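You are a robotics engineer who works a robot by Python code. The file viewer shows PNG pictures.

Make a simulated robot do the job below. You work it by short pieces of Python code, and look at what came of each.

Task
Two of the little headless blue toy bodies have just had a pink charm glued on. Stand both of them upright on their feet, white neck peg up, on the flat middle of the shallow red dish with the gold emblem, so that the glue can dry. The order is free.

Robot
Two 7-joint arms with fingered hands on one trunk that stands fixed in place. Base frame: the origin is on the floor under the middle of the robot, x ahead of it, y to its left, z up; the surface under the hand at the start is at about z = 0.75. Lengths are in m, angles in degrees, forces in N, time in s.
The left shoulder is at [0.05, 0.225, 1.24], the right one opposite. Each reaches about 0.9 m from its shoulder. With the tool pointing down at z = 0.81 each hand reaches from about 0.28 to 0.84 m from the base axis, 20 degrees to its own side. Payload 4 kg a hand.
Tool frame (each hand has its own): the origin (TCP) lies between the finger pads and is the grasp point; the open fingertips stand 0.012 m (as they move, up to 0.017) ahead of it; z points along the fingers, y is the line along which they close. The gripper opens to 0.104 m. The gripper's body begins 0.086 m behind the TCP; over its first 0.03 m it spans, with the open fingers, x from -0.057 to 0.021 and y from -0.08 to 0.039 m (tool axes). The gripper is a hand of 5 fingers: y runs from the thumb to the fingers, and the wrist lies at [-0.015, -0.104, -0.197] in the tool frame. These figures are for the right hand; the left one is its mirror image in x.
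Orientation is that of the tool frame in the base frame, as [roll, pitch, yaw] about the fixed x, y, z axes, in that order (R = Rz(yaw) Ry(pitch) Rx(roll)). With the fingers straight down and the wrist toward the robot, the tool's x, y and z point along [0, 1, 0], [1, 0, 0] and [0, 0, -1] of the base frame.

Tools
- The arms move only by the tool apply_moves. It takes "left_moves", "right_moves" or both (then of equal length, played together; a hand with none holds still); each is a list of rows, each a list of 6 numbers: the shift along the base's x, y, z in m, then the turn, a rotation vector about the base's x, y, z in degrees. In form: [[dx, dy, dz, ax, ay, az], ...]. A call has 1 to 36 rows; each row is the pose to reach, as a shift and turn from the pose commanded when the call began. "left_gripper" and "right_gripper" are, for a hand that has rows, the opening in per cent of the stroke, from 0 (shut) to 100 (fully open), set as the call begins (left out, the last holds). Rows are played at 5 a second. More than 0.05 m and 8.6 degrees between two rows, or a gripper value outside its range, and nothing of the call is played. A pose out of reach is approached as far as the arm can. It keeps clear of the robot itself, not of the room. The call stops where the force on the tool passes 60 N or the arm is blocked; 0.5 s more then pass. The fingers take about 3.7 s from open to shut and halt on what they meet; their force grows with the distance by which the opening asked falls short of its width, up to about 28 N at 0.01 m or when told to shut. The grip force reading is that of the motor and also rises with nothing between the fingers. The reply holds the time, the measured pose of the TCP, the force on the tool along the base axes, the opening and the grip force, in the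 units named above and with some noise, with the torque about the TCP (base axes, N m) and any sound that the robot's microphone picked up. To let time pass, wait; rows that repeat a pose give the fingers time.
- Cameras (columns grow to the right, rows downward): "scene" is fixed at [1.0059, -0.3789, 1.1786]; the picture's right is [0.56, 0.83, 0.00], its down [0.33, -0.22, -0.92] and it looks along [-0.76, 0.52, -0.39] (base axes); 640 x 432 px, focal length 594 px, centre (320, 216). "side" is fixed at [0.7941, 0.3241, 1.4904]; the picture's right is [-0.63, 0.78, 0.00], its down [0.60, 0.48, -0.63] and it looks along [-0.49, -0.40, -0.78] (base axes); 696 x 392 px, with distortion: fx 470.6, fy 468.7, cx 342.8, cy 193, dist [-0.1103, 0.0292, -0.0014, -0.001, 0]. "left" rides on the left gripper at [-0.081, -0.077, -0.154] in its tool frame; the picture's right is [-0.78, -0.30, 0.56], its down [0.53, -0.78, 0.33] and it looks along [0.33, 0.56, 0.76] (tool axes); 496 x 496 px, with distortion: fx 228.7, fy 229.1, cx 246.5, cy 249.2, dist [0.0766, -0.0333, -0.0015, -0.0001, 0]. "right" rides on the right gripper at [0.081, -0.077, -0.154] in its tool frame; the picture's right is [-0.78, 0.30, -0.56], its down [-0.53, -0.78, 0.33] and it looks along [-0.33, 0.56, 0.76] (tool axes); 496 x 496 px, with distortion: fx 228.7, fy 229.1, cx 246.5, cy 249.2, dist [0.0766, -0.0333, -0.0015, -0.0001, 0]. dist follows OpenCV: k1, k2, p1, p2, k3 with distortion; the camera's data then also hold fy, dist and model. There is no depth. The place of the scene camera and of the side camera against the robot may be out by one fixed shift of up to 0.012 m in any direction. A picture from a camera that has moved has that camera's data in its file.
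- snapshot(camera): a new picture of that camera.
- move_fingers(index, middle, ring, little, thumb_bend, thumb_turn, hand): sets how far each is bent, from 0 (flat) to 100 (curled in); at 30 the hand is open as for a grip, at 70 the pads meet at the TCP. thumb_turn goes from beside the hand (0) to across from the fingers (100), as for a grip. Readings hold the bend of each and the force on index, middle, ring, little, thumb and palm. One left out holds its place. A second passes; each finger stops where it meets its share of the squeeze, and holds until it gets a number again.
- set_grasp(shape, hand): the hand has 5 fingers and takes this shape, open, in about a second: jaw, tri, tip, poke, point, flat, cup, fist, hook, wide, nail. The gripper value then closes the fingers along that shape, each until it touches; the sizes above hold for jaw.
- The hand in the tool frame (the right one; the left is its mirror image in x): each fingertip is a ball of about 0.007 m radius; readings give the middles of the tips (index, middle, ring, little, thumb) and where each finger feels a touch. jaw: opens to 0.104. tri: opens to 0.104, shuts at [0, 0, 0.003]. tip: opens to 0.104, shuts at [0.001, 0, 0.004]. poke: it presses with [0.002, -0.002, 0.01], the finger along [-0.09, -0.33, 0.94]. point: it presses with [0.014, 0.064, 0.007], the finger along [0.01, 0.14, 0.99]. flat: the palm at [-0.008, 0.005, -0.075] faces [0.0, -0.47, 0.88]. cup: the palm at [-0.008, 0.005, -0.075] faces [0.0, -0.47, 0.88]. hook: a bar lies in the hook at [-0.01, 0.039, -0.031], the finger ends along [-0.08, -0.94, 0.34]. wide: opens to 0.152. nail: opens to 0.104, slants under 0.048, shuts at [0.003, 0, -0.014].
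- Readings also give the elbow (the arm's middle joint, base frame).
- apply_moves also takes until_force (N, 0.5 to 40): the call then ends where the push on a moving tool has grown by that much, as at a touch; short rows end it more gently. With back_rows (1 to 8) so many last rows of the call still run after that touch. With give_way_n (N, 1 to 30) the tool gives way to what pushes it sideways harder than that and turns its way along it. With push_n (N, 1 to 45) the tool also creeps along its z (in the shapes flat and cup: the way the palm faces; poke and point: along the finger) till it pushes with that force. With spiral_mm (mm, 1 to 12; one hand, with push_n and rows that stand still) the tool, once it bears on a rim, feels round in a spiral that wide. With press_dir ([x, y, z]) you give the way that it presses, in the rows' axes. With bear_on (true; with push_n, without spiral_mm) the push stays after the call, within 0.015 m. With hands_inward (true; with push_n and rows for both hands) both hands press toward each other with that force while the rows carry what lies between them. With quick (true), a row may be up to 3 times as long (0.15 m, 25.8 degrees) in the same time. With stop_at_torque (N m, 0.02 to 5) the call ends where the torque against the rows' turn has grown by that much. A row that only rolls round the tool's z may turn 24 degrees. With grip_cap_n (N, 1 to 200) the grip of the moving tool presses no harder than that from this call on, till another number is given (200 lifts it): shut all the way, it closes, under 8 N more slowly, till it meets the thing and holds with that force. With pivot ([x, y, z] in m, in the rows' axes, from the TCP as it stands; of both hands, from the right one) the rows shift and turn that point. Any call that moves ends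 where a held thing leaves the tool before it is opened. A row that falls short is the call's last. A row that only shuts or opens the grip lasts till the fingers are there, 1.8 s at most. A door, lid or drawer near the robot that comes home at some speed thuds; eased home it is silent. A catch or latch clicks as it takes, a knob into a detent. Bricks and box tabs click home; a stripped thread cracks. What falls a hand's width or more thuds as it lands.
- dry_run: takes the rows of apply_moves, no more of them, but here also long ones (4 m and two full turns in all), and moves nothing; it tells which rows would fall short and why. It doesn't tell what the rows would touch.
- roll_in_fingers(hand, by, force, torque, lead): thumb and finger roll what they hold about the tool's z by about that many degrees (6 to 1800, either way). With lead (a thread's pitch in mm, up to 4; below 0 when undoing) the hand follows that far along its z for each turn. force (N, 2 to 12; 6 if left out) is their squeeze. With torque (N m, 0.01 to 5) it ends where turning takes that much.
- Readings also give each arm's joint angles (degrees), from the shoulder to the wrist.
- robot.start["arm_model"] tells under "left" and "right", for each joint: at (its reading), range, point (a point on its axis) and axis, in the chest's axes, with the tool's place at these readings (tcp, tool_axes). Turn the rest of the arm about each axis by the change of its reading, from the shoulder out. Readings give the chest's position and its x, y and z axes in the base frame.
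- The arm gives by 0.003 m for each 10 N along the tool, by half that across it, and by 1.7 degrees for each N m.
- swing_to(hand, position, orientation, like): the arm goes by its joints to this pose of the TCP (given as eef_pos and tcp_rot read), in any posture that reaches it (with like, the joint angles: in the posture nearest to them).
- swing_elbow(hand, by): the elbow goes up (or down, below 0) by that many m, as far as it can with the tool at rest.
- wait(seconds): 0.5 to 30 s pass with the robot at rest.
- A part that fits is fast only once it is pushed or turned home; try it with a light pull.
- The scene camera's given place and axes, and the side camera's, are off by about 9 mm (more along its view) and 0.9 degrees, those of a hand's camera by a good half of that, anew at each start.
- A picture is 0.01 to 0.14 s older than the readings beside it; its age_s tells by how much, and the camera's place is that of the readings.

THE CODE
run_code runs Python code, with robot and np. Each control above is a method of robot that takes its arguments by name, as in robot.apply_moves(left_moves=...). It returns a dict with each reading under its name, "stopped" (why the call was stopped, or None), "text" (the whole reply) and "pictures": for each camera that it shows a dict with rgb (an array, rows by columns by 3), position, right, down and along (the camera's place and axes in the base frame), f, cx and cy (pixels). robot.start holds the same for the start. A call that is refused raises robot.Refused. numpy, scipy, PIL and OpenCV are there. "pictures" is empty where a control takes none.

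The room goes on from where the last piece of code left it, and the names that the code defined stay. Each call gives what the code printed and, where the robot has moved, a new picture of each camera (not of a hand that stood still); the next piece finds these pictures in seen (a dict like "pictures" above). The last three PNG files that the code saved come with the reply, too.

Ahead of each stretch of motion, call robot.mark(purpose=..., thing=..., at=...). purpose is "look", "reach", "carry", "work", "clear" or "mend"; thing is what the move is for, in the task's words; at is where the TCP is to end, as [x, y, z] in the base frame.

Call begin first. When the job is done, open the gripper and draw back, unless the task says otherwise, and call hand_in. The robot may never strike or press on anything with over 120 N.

Request:
begin()

```text
The code runs in /workdir/runs/start0.
clock: 0.0
left_eef_pos: [0.497, 0.255, 1.0412]
left_tcp_rot: [180.0, 0.0, 89.9]
left_wrist_force: [0.1, -0.1, -0.1]
left_wrist_torque: [0.0, 0.0, 0.01]
left_grip_width: 0.1037
left_gripper_force: 0.1
left_shape: jaw
left_bend: [30.0, 30.0, 30.0, 30.0, 30.0, 97.0]
left_finger forces: [0.0, 0.0, 0.0, 0.0, 0.0, 0.0]
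left_fingertips: [[-0.006, 0.0578, 0.0035], [0.0108, 0.0593, 0.0036], [0.0281, 0.0604, 0.0003], [0.043, 0.057, -0.0192], [0.0001, -0.0588, 0.0023]]
left_joint angles: [38.2, 49.4, -26.3, 125.9, 44.0, -97.1, 43.2]
left_elbow: [0.2069, 0.4877, 1.0658]
right_eef_pos: [0.5418, -0.172, 0.9795]
right_tcp_rot: [-180.0, 0.0, 90.0]
right_wrist_force: [0.0, 0.4, 0.8]
right_wrist_torque: [-0.01, 0.02, 0.01]
right_grip_width: 0.1036
right_gripper_force: 0.0
right_shape: jaw
right_bend: [30.0, 30.0, 30.0, 30.0, 30.0, 97.0]
right_finger forces: [0.0, 0.0, 0.0, 0.0, 0.0, 0.0]
right_fingertips: [[0.0065, 0.058, 0.0033], [-0.0112, 0.0588, 0.0045], [-0.0279, 0.0583, 0.0004], [-0.043, 0.0574, -0.0193], [0.0005, -0.0588, 0.0021]]
right_joint angles: [40.7, 35.6, -39.1, 116.3, 29.6, -94.4, 46.1]
right_elbow: [0.2515, -0.4192, 1.0275]
chest position: [0.0001, -0.0003, 1.2409]
chest axes: [[1.0, 0.0, 0.0], [0.0, 1.0, 0.0], [0.0, 0.0, 1.0]]
at 0 s; pictures: scene, right, left, side
```

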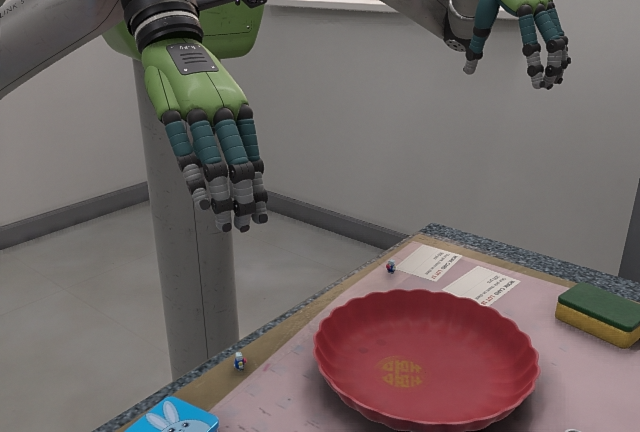

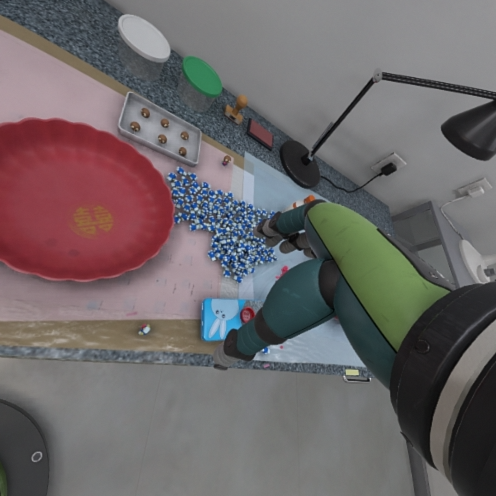

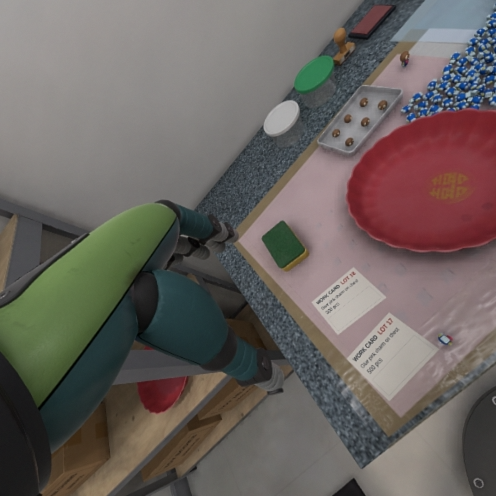

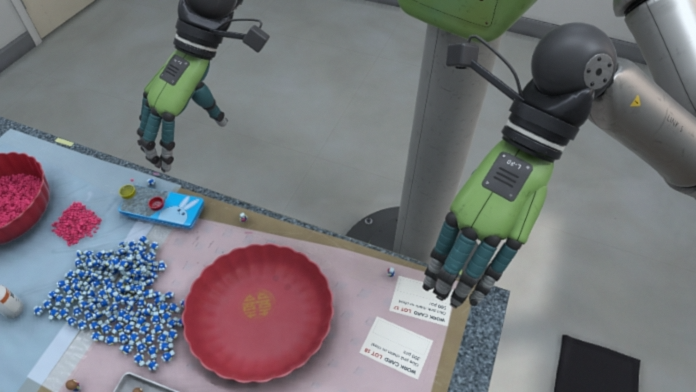

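```python
import numpy as np, cv2
from PIL import Image
print(robot.start.keys())
P=robot.start['pictures']
for k,v in P.items():
    print(k,{a:(b if a!='rgb' else b.shape) for a,b in v.items()})
def crop(pic,u,v,r=25,s=10):
    im=pic['rgb']; h,w=im.shape[:2]
    M=np.array([[s,0,-(u-r)*s],[0,s,-(v-r)*s]],float)
    return cv2.warpAffine(im,M,(2*r*s,2*r*s),flags=cv2.INTER_CUBIC)
def save(name,ims,cols=3):
    rows=[]
    while len(ims)%cols: ims.append(np.zeros_like(ims[0]))
    for i in range(0,len(ims),cols): rows.append(np.hstack(ims[i:i+cols]))
    Image.fromarray(np.vstack(rows)).save(name)
save('a.png',[crop(P['scene'],240,361,20),crop(P['scene'],391,267,20),crop(P['side'],243,217,20),crop(P['side'],391,272,20),crop(P['side'],151,183,20),crop(P['right'],145,330,20),crop(P['right'],265,350,20),crop(P['left'],445,340,20)],4)
print(robot.start['arm_model'])
```

```text
dict_keys(['stopped', 'text', 'clock', 'left_eef_pos', 'left_tcp_rot', 'left_wrist_force', 'left_wrist_torque', 'left_grip_width', 'left_gripper_force', 'left_shape', 'left_bend', 'left_finger forces', 'left_fingertips', 'left_joint angles', 'left_elbow', 'right_eef_pos', 'right_tcp_rot', 'right_wrist_force', 'right_wrist_torque', 'right_grip_width', 'right_gripper_force', 'right_shape', 'right_bend', 'right_finger forces', 'right_fingertips', 'right_joint angles', 'right_elbow', 'chest position', 'chest axes', 'pictures', 'arm_model'])
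scene {'position': array([ 1.0059, -0.3789,  1.1786]), 'right': array([0.5626, 0.8267, 0.    ]), 'down': array([ 0.3257, -0.2217, -0.9191]), 'along': array([-0.7599,  0.5171, -0.394 ]), 'f': 593.5, 'cx': 320.0, 'cy': 216.0, 'age_s': 0.115, 'rgb': (432, 640, 3)}
right {'position': array([ 0.4633, -0.0927,  1.1349]), 'right': array([ 0.2971, -0.7754,  0.5572]), 'down': array([-0.7768, -0.5356, -0.3311]), 'along': array([ 0.5552, -0.3345, -0.7615]), 'f': 228.7, 'cx': 246.5, 'cy': 249.2, 'fy': 229.1, 'dist': array([ 0.0766, -0.0333, -0.0015, -0.0001,  0.    ]), 'model': 'radial', 'age_s': 0.125, 'rgb': (496, 496, 3)}
left {'position': array([0.4188, 0.1734, 1.1959]), 'right': array([-0.2962, -0.7762, -0.5566]), 'down': array([-0.7771,  0.5346, -0.3321]), 'along': array([ 0.5553,  0.3341, -0.7615]), 'f': 228.7, 'cx': 246.5, 'cy': 249.2, 'fy': 229.1, 'dist': array([ 0.0766, -0.0333, -0.0015, -0.0001,  0.    ]), 'model': 'radial', 'age_s': 0.132, 'rgb': (496, 496, 3)}
side {'position': array([0.7941, 0.3241, 1.4904]), 'right': array([-0.6258,  0.78  ,  0.    ]), 'down': array([ 0.6045,  0.485 , -0.6319]), 'along': array([-0.4929, -0.3955, -0.775 ]), 'f': 470.6, 'cx': 342.8, 'cy': 193.0, 'fy': 468.7, 'dist': array([-0.1103,  0.0292, -0.0014, -0.001 ,  0.    ]), 'model': 'radial', 'age_s': 0.141, 'rgb': (392, 696, 3)}
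{'left': {'at': [38.16, 49.43, -26.29, 125.94, 44.04, -97.15, 43.2], 'range': [[-66.0, 170.0], [-23.0, 147.0], [-147.0, 147.0], [2.0, 144.0], [-164.0, 164.0], [-115.0, 115.0], [-172.0, 172.0]], 'point': [[0.05, 0.155, 0.0], [0.05, 0.225, 0.0], [0.0922, 0.3048, -0.0537], [0.2089, 0.4851, -0.1732], [0.2793, 0.4223, -0.1216], [0.3922, 0.2699, -0.0017], [0.4253, 0.27, -0.0456]], 'axis': [[0.0, -1.0, 0.0], [0.7863, 0.0, 0.6179], [-0.4018, -0.7596, 0.5113], [0.0726, -0.5831, -0.8092], [-0.5032, 0.679, -0.5345], [-0.5464, -0.7292, -0.4119], [-0.6017, -0.0003, 0.7987]], 'slides': [False, False, False, False, False, False, False], 'tcp': [0.4966, 0.255, -0.1989], 'tool_axes': [[-0.0004, 1.0, 0.0001], [1.0, 0.0004, -0.0002], [-0.0002, 0.0001, -1.0]]}, 'right': {'at': [40.74, 35.62, -39.13, 116.29, 29.57, -94.35, 46.06], 'range': [[-66.0, 170.0], [-23.0, 147.0], [-147.0, 147.0], [2.0, 144.0], [-164.0, 164.0], [-115.0, 115.0], [-172.0, 172.0]], 'point': [[0.05, -0.155, 0.0], [0.05, -0.225, 0.0], [0.1057, -0.2862, -0.0647], [0.2522, -0.4186, -0.211], [0.3226, -0.3487, -0.1697], [0.4364, -0.1876, -0.0626], [0.4695, -0.1876, -0.1066]], 'axis': [[0.0, -1.0, 0.0], [-0.7577, 0.0, -0.6527], [0.5305, -0.5824, -0.6159], [0.1834, -0.6305, 0.7542], [0.507, 0.7179, 0.4769], [0.5751, -0.694, 0.4332], [0.6017, 0.0, -0.7987]], 'slides': [False, False, False, False, False, False, False], 'tcp': [0.5408, -0.1726, -0.2599], 'tool_axes': [[0.0001, 1.0, 0.0], [1.0, -0.0001, -0.0002], [-0.0002, 0.0, -1.0]]}}
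at 0 s; pictures: a.png
```

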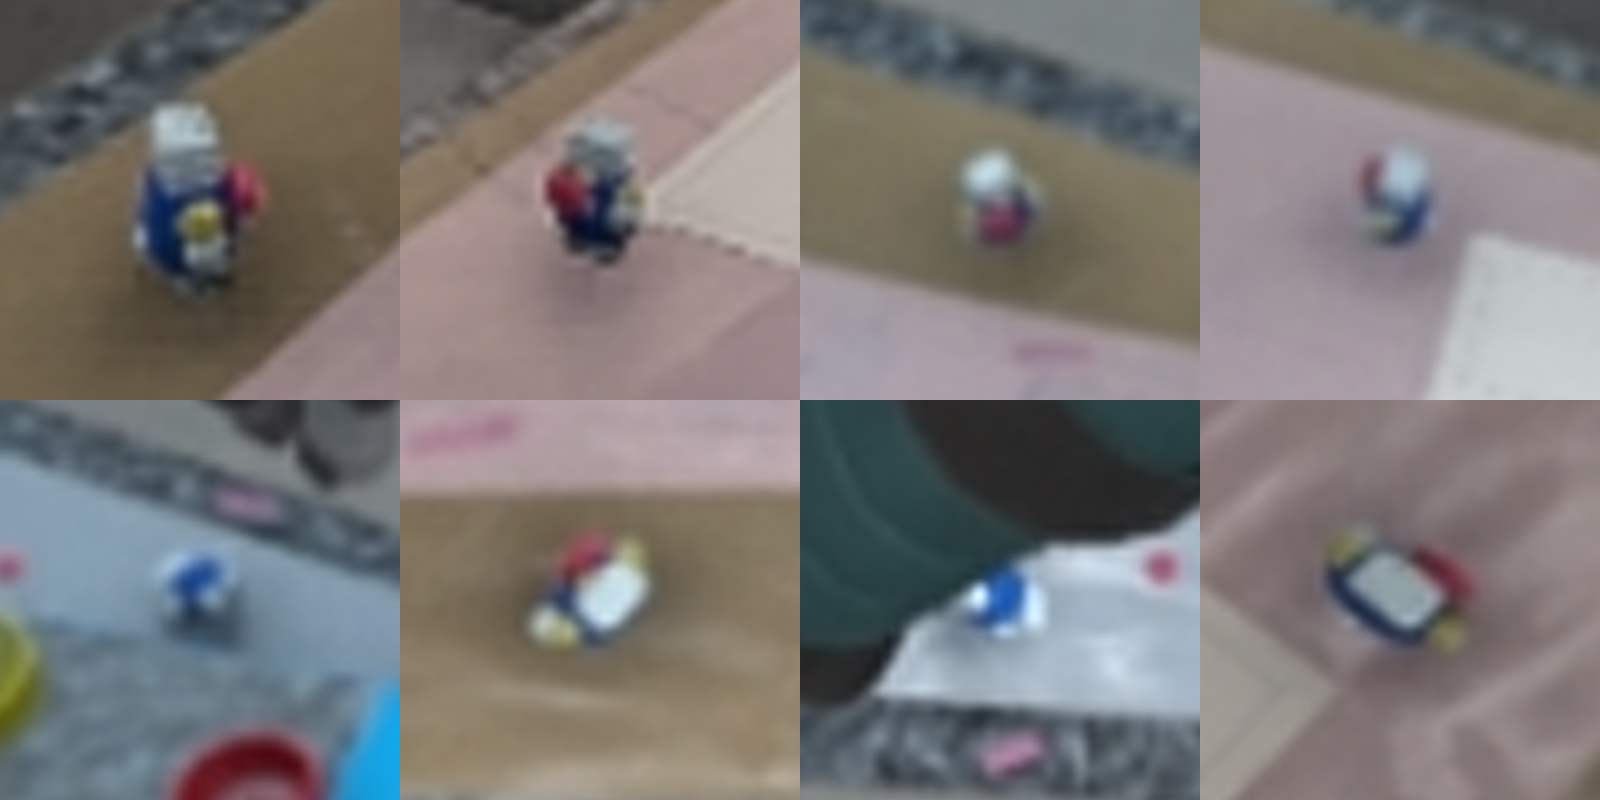

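```python
from scipy.spatial.transform import Rotation as Rot
def KD(p):
    K=np.array([[p['f'],0,p['cx']],[0,p.get('fy',p['f']),p['cy']],[0,0,1.]])
    return K,np.array(p.get('dist',np.zeros(5)),float)
def Rm(p): return np.array([p['right'],p['down'],p['along']]).T
def ray(p,u,v):
    K,D=KD(p)
    x=cv2.undistortPointsIter(np.array([[[u,v]]],float),K,D,None,None,(3,50,1e-9))[0,0]
    d=Rm(p)@np.array([x[0],x[1],1]); return np.array(p['position']),d/np.linalg.norm(d)
def proj(p,X):
    K,D=KD(p); X=np.atleast_2d(X).astype(float)
    Xc=(X-p['position'])@Rm(p)
    return cv2.projectPoints(Xc,np.zeros(3),np.zeros(3),K,D)[0][:,0].squeeze()
def onz(p,u,v,z):
    o,d=ray(p,u,v); return o+d*(z-o[2])/d[2]
def tri(obs):
    A=np.zeros((3,3));b=np.zeros(3);rs=[ray(*o) for o in obs]
    for o,d in rs:
        M=np.eye(3)-np.outer(d,d);A+=M;b+=M@o
    X=np.linalg.solve(A,b)
    return X,[np.linalg.norm(np.cross(X-o,d)) for o,d in rs]
def snap(c,n=8):
    ps=[]
    for i in range(n):
        r=robot.snapshot(camera=c); ps.append(r['pictures'][c])
    p=dict(ps[-1]); p['rgb']=np.mean([q['rgb'] for q in ps],0).round().astype(np.uint8)
    for k in ['position','right','down','along']: p[k]=np.mean([q[k] for q in ps],0)
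    return p
np.set_printoptions(precision=4,suppress=True)
S0={c:snap(c,4) for c in ['scene','side','left','right']}
print(tri([(S0['scene'],238.5,353),(S0['side'],241.8,214.3),(S0['right'],146,329.5)]))
print(tri([(S0['scene'],391,260.3),(S0['side'],391.3,268.8),(S0['left'],444,339)]))
for c in ['scene','side','right']:
    Image.fromarray(cv2.resize(S0[c]['rgb'],None,fx=2.5,fy=2.5,interpolation=cv2.INTER_CUBIC)).save(c+'.png')
```

```text
(array([ 0.5099, -0.1498,  0.7868]), [np.float64(0.00221390510910962), np.float64(0.004621538965309651), np.float64(0.003185007230684711)])
(array([0.4248, 0.1378, 0.7801]), [np.float64(0.003886065242253777), np.float64(0.004744486805849759), np.float64(0.0025336131876618063)])
at 0 s; pictures: scene.png, side.png, right.png
```

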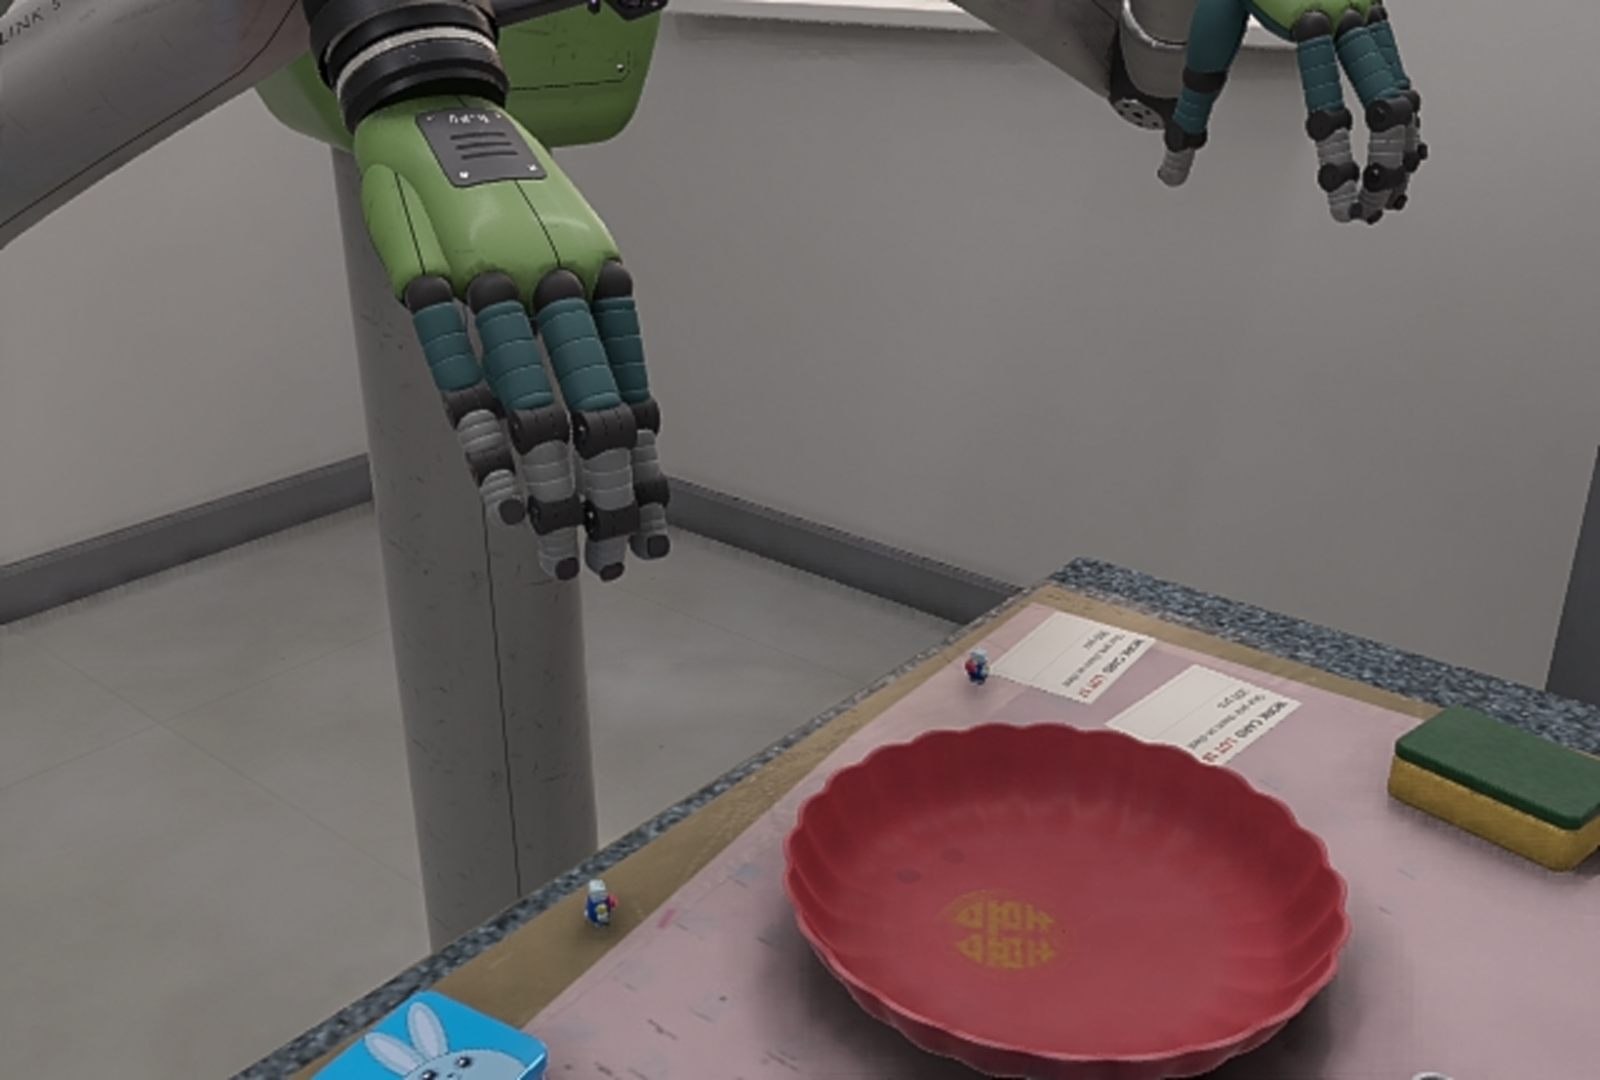

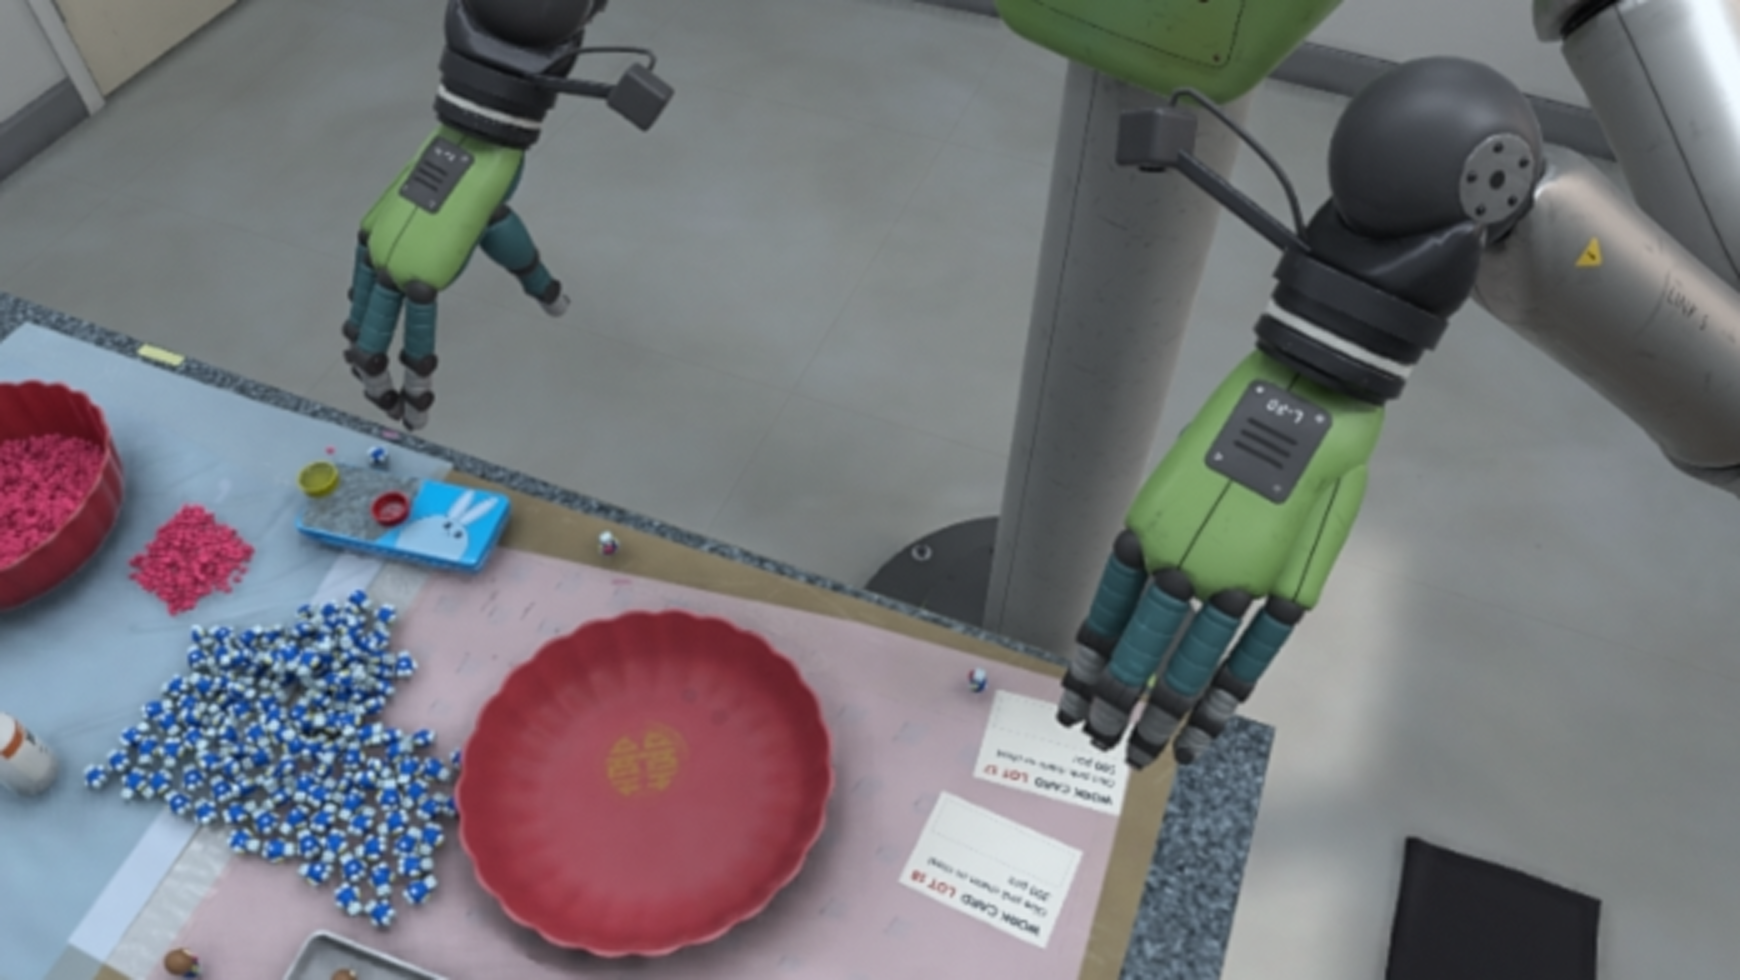

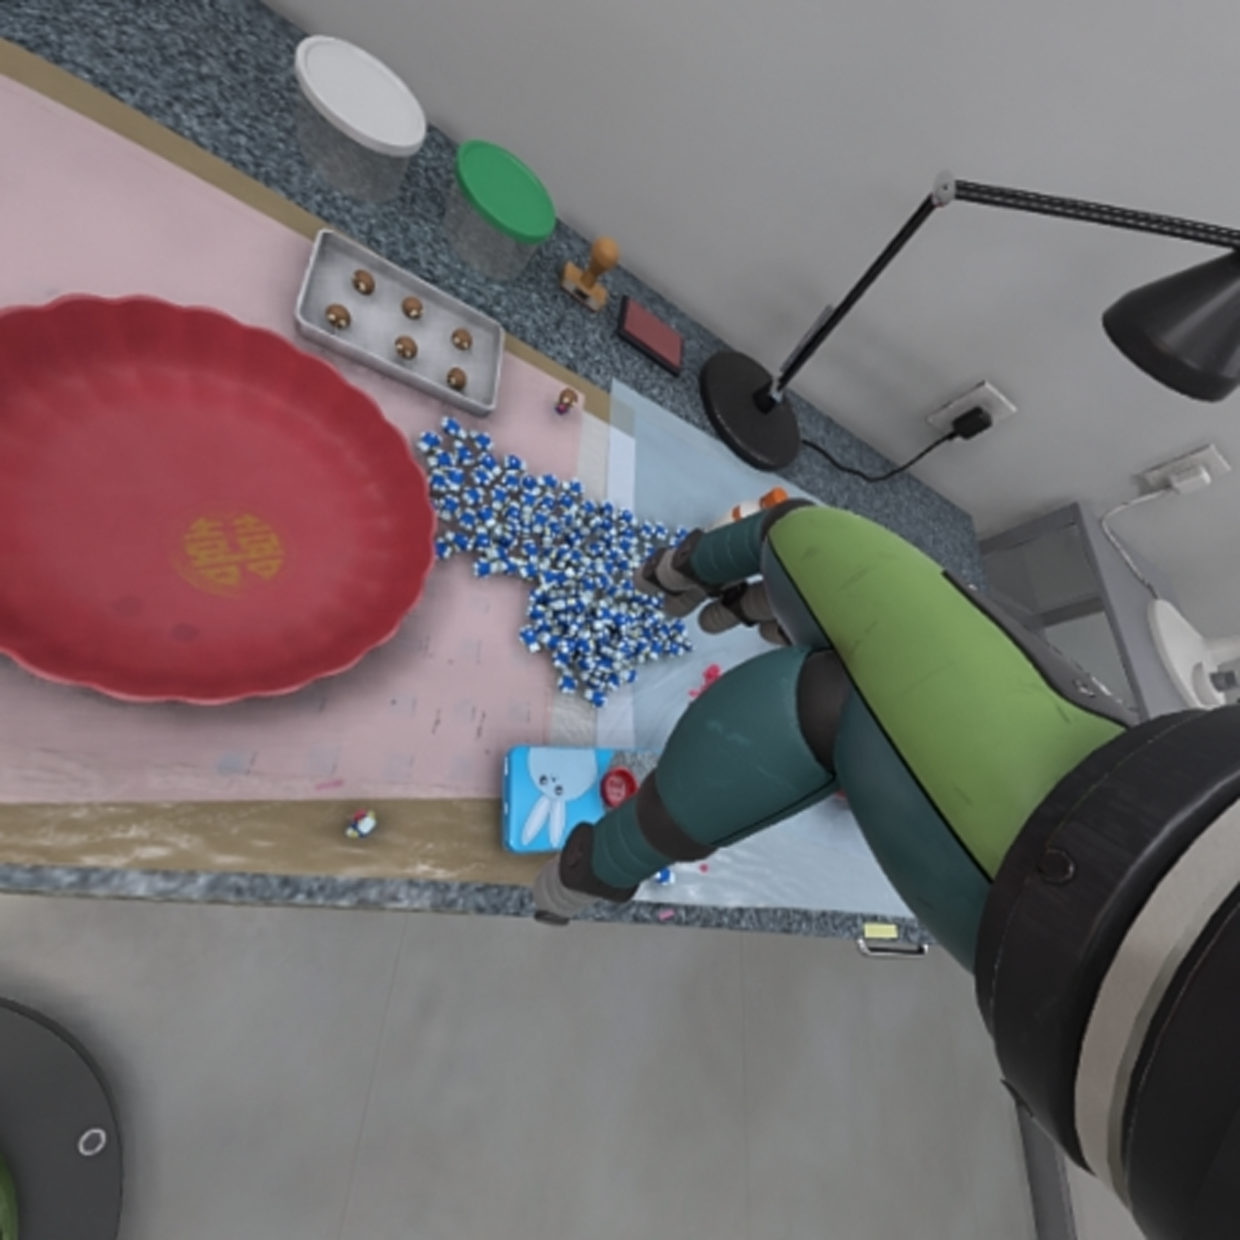

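```python
def TR(r,h): return np.array(r[h+'_eef_pos']),Rot.from_euler('xyz',r[h+'_tcp_rot'],degrees=True).as_matrix()
def tips(r,h):
    p,R=TR(r,h); return p+np.array(r[h+'_fingertips'])@R.T
def cropm(pic,u,v,r,s,pts=(),rad=None,grid=True):
    im=crop(pic,u,v,r,s).copy()
    if grid:
        for a in range(int(np.ceil((u-r)/10))*10,int(u+r),10):
            x=int((a-u+r)*s); cv2.line(im,(x,0),(x,8),(255,255,0),1); cv2.putText(im,str(a),(x-12,20),0,0.4,(255,255,0),1)
        for a in range(int(np.ceil((v-r)/10))*10,int(v+r),10):
            y=int((a-v+r)*s); cv2.line(im,(0,y),(8,y),(255,255,0),1); cv2.putText(im,str(a),(10,y+4),0,0.4,(255,255,0),1)
    for X in pts:
        q=proj(pic,X); c=(int((q[0]-u+r)*s),int((q[1]-v+r)*s))
        cv2.drawMarker(im,c,(0,255,0),cv2.MARKER_CROSS,8,1)
        if rad: cv2.circle(im,c,int(rad*pic['f']/((X-pic['position'])@pic['along'])*s),(0,255,0),1)
    return im
st=robot.start
tr,tl=tips(st,'right'),tips(st,'left')
save('a.png',[cropm(S0['scene'],235,205,45,6,tr,.007),cropm(S0['scene'],510,60,45,6,tl,.007),cropm(S0['side'],190,140,45,6,tr,.007),cropm(S0['side'],455,280,45,6,tl,.007),cropm(S0['right'],260,300,90,3,tr,.007),cropm(S0['left'],240,310,90,3,tl,.007)])
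Image.fromarray(cv2.resize(S0['left']['rgb'],None,fx=2.5,fy=2.5,interpolation=cv2.INTER_CUBIC)).save('left.png')
def ortho(p,z,x0=0.3,x1=0.95,y0=-0.45,y1=0.4,res=0.001):
    xs=np.arange(x1,x0,-res); ys=np.arange(y1,y0,-res)
    X,Y=np.meshgrid(xs,ys,indexing='ij')
    Q=np.stack([X.ravel(),Y.ravel(),np.full(X.size,z)],1)
    Xc=(Q-p['position'])@Rm(p); K,D=KD(p)
    x=Xc[:,0]/Xc[:,2];y=Xc[:,1]/Xc[:,2];r2=x*x+y*y
    k=1+D[0]*r2+D[1]*r2*r2
    u=K[0,0]*(x*k+2*D[2]*x*y+D[3]*(r2+2*x*x))+K[0,2]; v=K[1,1]*(y*k+D[2]*(r2+2*y*y)+2*D[3]*x*y)+K[1,2]
    bad=(r2>2.5)|(Xc[:,2]<0); u[bad]=-10
    return cv2.remap(p['rgb'],u.reshape(X.shape).astype('f4'),v.reshape(X.shape).astype('f4'),cv2.INTER_CUBIC)
save('o.png',[ortho(S0[c],0.76) for c in S0],2)
```

```text
at 0 s; pictures: a.png, left.png, o.png
```

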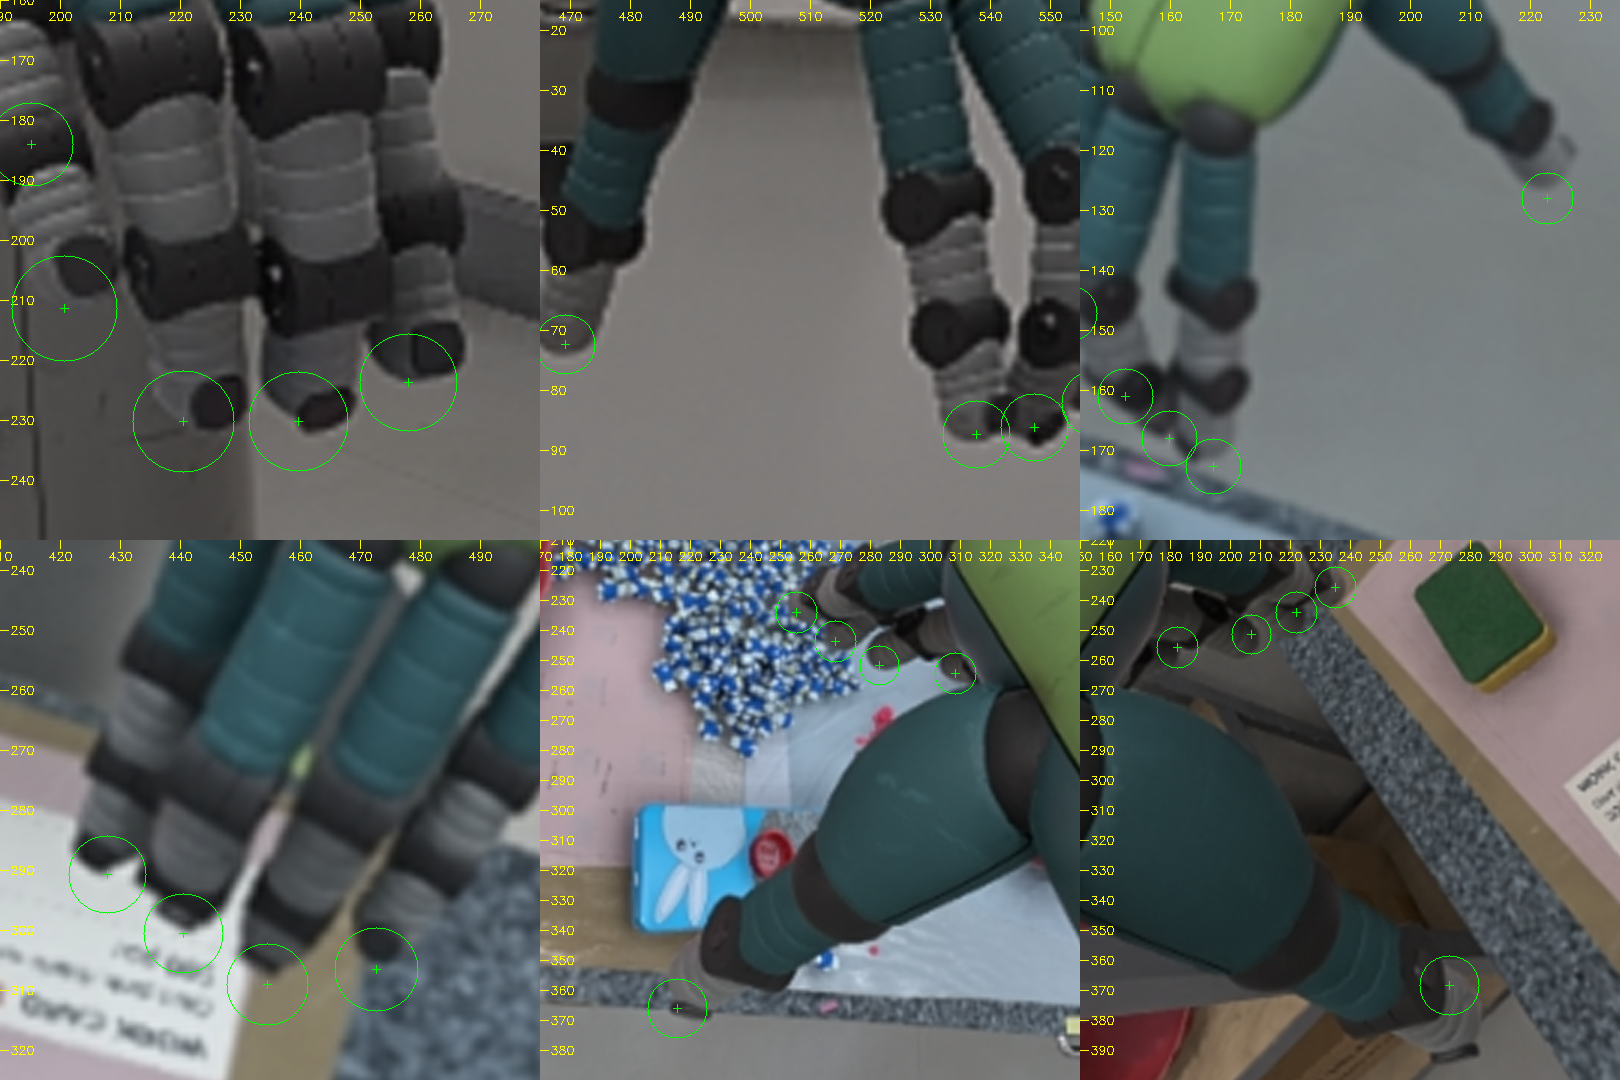

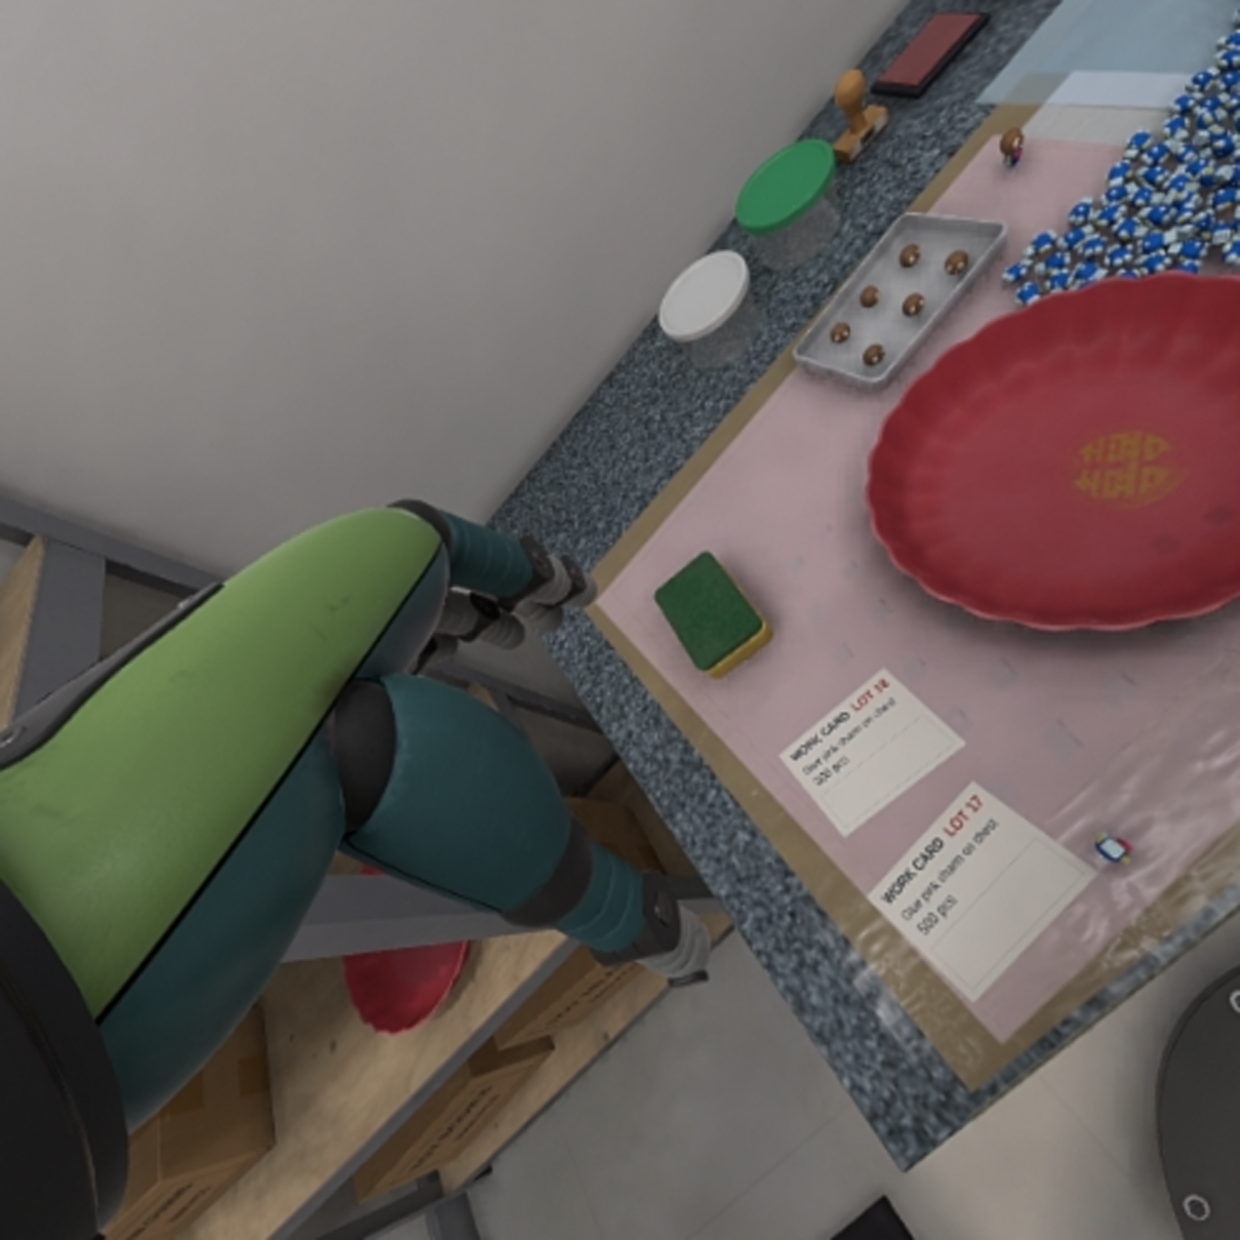

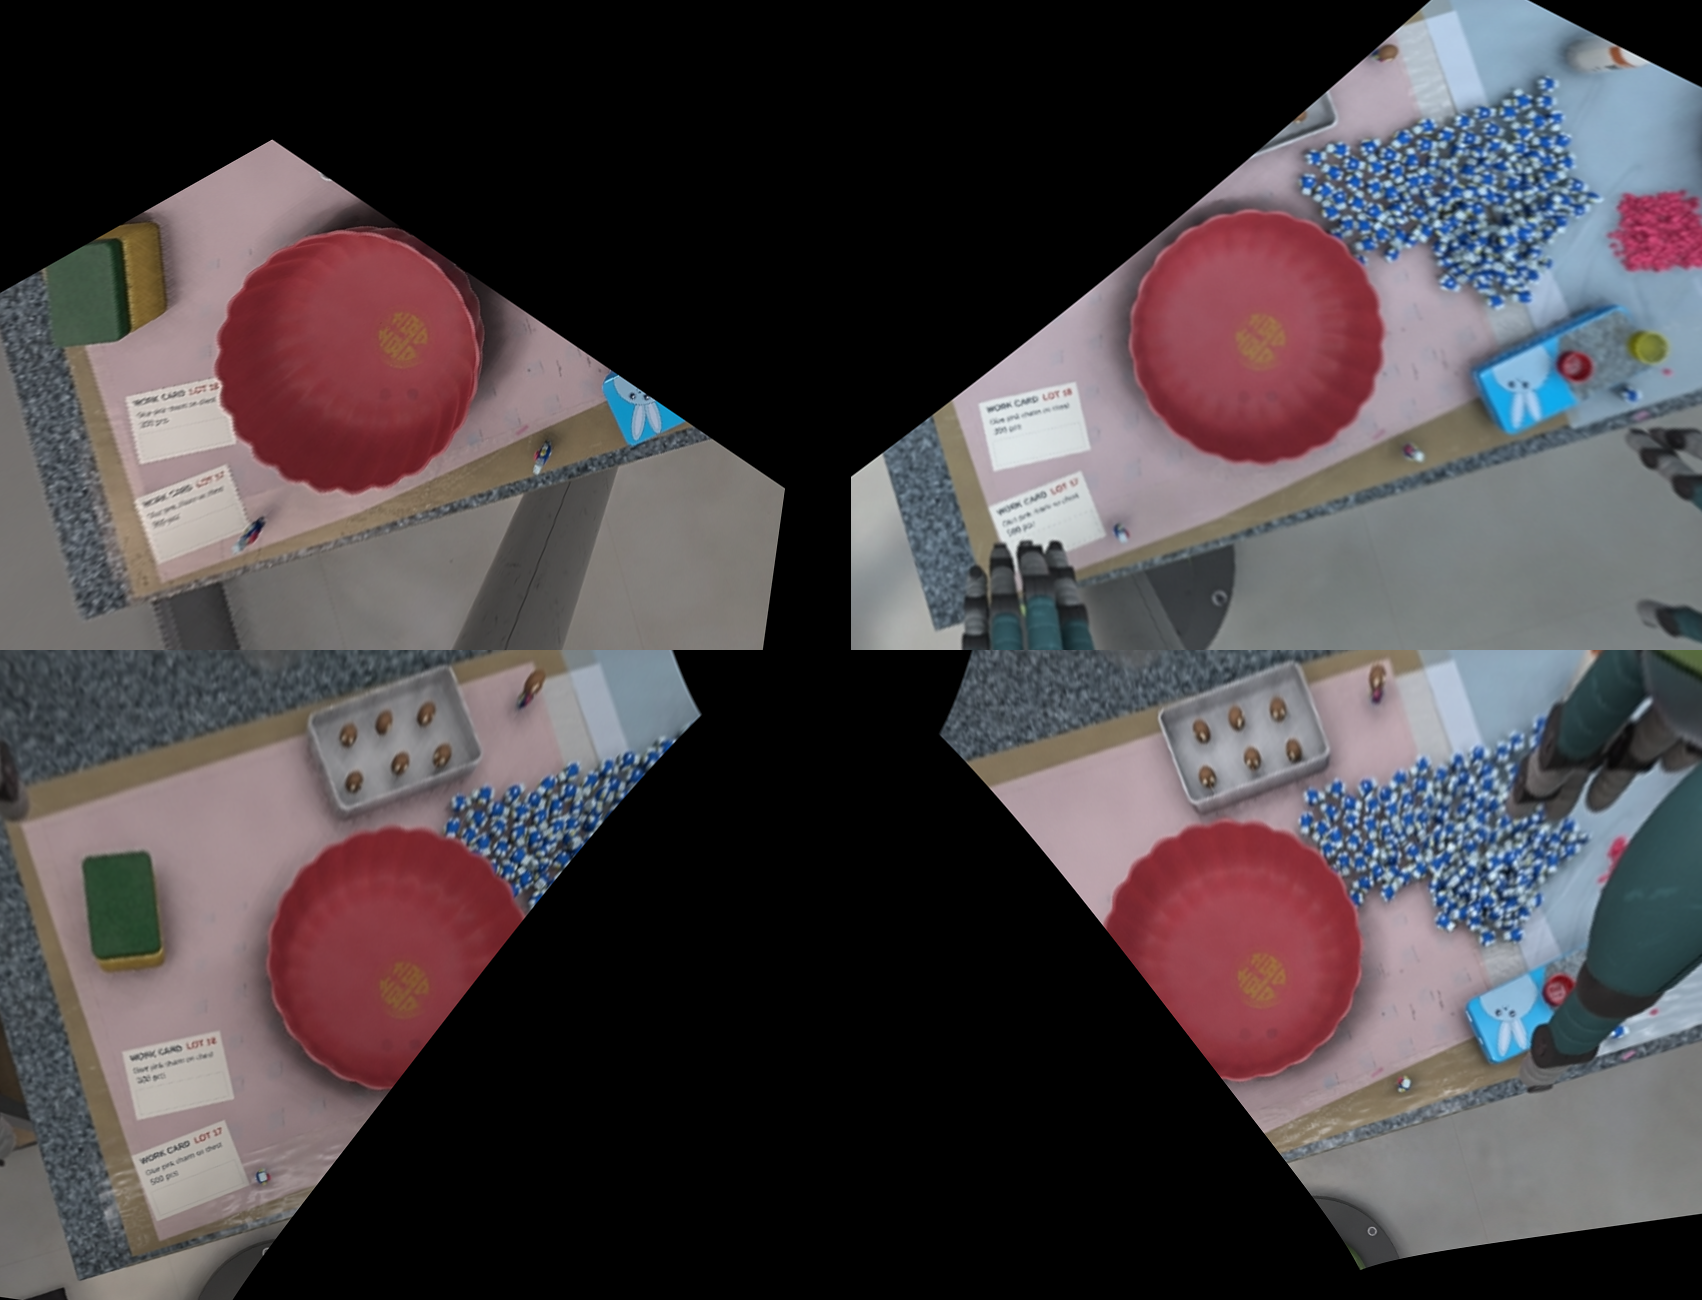

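```python
from scipy.optimize import least_squares
CAMS=['scene','side','left','right']
corr={c:np.zeros(6) for c in CAMS}
def fix(p,c,cr=None):
    cr=corr[c] if cr is None else cr
    R=Rm(p); U,_,Vt=np.linalg.svd(R); R=U@Vt
    q=dict(p); q['position']=np.array(p['position'])+R@cr[:3]
    R2=R@Rot.from_rotvec(cr[3:]).as_matrix()
    q['right'],q['down'],q['along']=R2.T; return q
def fproj(p,Q):
    Q=np.atleast_2d(Q);Xc=(Q-p['position'])@Rm(p); K,D=KD(p)
    x=Xc[:,0]/Xc[:,2];y=Xc[:,1]/Xc[:,2];r2=x*x+y*y
    k=1+D[0]*r2+D[1]*r2*r2
    u=K[0,0]*(x*k+2*D[2]*x*y+D[3]*(r2+2*x*x))+K[0,2]; v=K[1,1]*(y*k+D[2]*(r2+2*y*y)+2*D[3]*x*y)+K[1,2]
    bad=(r2>2.5)|(Xc[:,2]<0); u[bad]=-100
    return np.stack([u,v],1)
def patch(p,X,half,res=0.0005):
    n=int(round(half/res)); a=np.arange(-n,n+1)*res
    A,B=np.meshgrid(-a,-a,indexing='ij')
    Q=np.stack([X[0]+A.ravel(),X[1]+B.ravel(),np.full(A.size,X[2])],1)
    uv=fproj(p,Q).reshape(A.shape+(2,)).astype('f4')
    h,w=p['rgb'].shape[:2]
    ok=(uv[...,0]>0)&(uv[...,0]<w-1)&(uv[...,1]>0)&(uv[...,1]<h-1)
    return cv2.remap(p['rgb'],uv[...,0],uv[...,1],cv2.INTER_CUBIC,borderMode=cv2.BORDER_REPLICATE),ok
def hp(im):
    f=np.log(im.astype('f4')+10); return cv2.GaussianBlur(f,(0,0),1.5)-cv2.GaussianBlur(f,(0,0),10)
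def match(pref,p,X,half=0.015,srch=0.014,res=0.0005):
    a,oa=patch(pref,X,half+srch,res); b,ob=patch(p,X,half+srch,res); m=int(round(srch/res))
    if oa[m:-m,m:-m].mean()<0.97 or ob[m:-m,m:-m].mean()<0.9: return None
    c=cv2.matchTemplate(hp(b),hp(a)[m:-m,m:-m],cv2.TM_CCOEFF_NORMED)
    i,j=np.unravel_index(c.argmax(),c.shape)
    if min(i,j)==0 or max(i,j)>=c.shape[0]-1: return None
    di=0.5*(c[i-1,j]-c[i+1,j])/(c[i-1,j]-2*c[i,j]+c[i+1,j]); dj=0.5*(c[i,j-1]-c[i,j+1])/(c[i,j-1]-2*c[i,j]+c[i,j+1])
    Y=np.array([X[0]-(i+di-m)*res,X[1]-(j+dj-m)*res,X[2]])
    return Y,c[i,j]
def o2w(u,v): return np.array([0.95-(v%650)*0.001,0.4-(u%851)*0.001,0.76])
views={c+'0':(c,S0[c]) for c in CAMS}
# feature: name, ref view, ref pixel, plane
feats={}
def addf(n,ref,X,plane,half=0.015): feats[n]=dict(ref=ref,uv=fproj(views[ref][1],X)[0],plane=plane,half=half)
for n,(u,v) in dict(c18a=(980,403),c18b=(1076,383),c18c=(1089,450),c18d=(993,470),c17a=(989,505),c17b=(1082,473),c17c=(1105,537),t18=(1010,415),t18b=(1055,402),t17=(1065,490),pink=(1378,434),gr=(1338,434),gr2=(1167,465),mk=(1418,360),mk2=(1440,350),corner=(935,628),pk2=(1640,416),dot=(1667,372),wh=(1455,12)).items(): addf(n,'side0',o2w(u,v),'T')
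for n,(u,v) in dict(c17d=(157,1219),pc=(160,1240),tc=(133,1256),pc2=(22,822),wh2=(598,665),wh3=(570,672),pc3=(533,663),g1=(150,710),g2=(250,685),g3=(60,1130),g4=(40,1060)).items(): addf(n,'left0',o2w(u,v),'T')
addf('emb','side0',o2w(1261,340),'D',0.03);addf('spots','right0',o2w(1258,1033),'D',0.02);addf('bunny','side0',o2w(1524,400),'B',0.016)
zs={'T':0.76,'D':0.762,'B':0.775}
def gather(srch=0.016,th=0.6,verbose=True):
    obs=[]
    for n,f in feats.items():
        c,p=views[f['ref']]; pr=fix(p,c); X=onz(pr,*f['uv'],zs[f['plane']]); f['X']=X
        o=[(n,f['ref'],f['uv'])]; s=n
        for vn,(c2,p2) in views.items():
            if vn==f['ref']: continue
            q=fix(p2,c2); m=match(pr,q,X,f['half'],srch)
            if m is not None and m[1]>th:
                o.append((n,vn,fproj(q,m[0])[0])); s+=f' | {vn} {np.round((m[0]-X)[:2]*1000,1)} {m[1]:.2f}'
        if len(o)>1: obs+=o
        if verbose: print(s)
    return obs
obs=gather(0.02)
```

```text
c18a | scene0 [6.5 2. ] 0.97 | left0 [1.3 5.4] 0.98
c18b | left0 [1.1 5. ] 0.98
c18c | left0 [1.  5.3] 0.98
c18d | scene0 [7.1 2.1] 0.93 | left0 [1.  5.6] 0.99
c17a | scene0 [7.7 3. ] 0.94 | left0 [1.  5.8] 0.95
c17b | scene0 [6.5 3.6] 0.96 | left0 [0.7 5.6] 0.95
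c17c | scene0 [4.2 7.5] 0.67
t18 | scene0 [6.4 2.1] 0.94 | left0 [1.2 5.5] 0.94
t18b | scene0 [5.6 2.9] 0.84 | left0 [1.1 5.1] 0.96
t17 | scene0 [6.9 3.6] 0.93 | left0 [0.9 5.6] 0.95
pink | scene0 [4.5 5.9] 0.93 | right0 [12.4  1.3] 0.96
gr
gr2 | left0 [0.6 5.4] 0.78
mk | scene0 [3.5 4.8] 0.88 | right0 [9.7 2.3] 0.93
mk2 | right0 [9.2 3.3] 0.86
corner | scene0 [9.8 2.5] 0.68 | left0 [0.  5.3] 0.74
pk2 | right0 [10.5 12.1] 0.73
dot
wh | left0 [-3.   5.3] 0.98 | right0 [0.7 1.7] 0.96
c17d | scene0 [ 7.4 -2.5] 0.89
pc
tc | scene0 [ 9.  -2.5] 0.68
pc2
wh2 | side0 [ 2.9 -5.2] 0.98 | right0 [ 3.6 -3.6] 0.99
wh3 | right0 [ 3.7 -4.4] 0.98
pc3 | right0 [ 1.8 11.4] 0.63
g1 | right0 [  2.4 -13.8] 0.93
g2 | right0 [  2.2 -11.3] 0.92
g3 | scene0 [ 7.5 -4.8] 0.91 | side0 [-0.8 -5.9] 0.98
g4 | scene0 [ 6.5 -5.6] 0.93
emb | scene0 [3.2 3.9] 0.90 | left0 [0.4 5.2] 0.93 | right0 [10.  -2.4] 0.92
spots | scene0 [-8.1  7.2] 0.82 | side0 [-11.9   1.8] 0.67 | left0 [-11.4   7.6] 0.86
bunny | right0 [12.4  8. ] 0.91
at 0 s; pictures: none, as the robot has not moved
```

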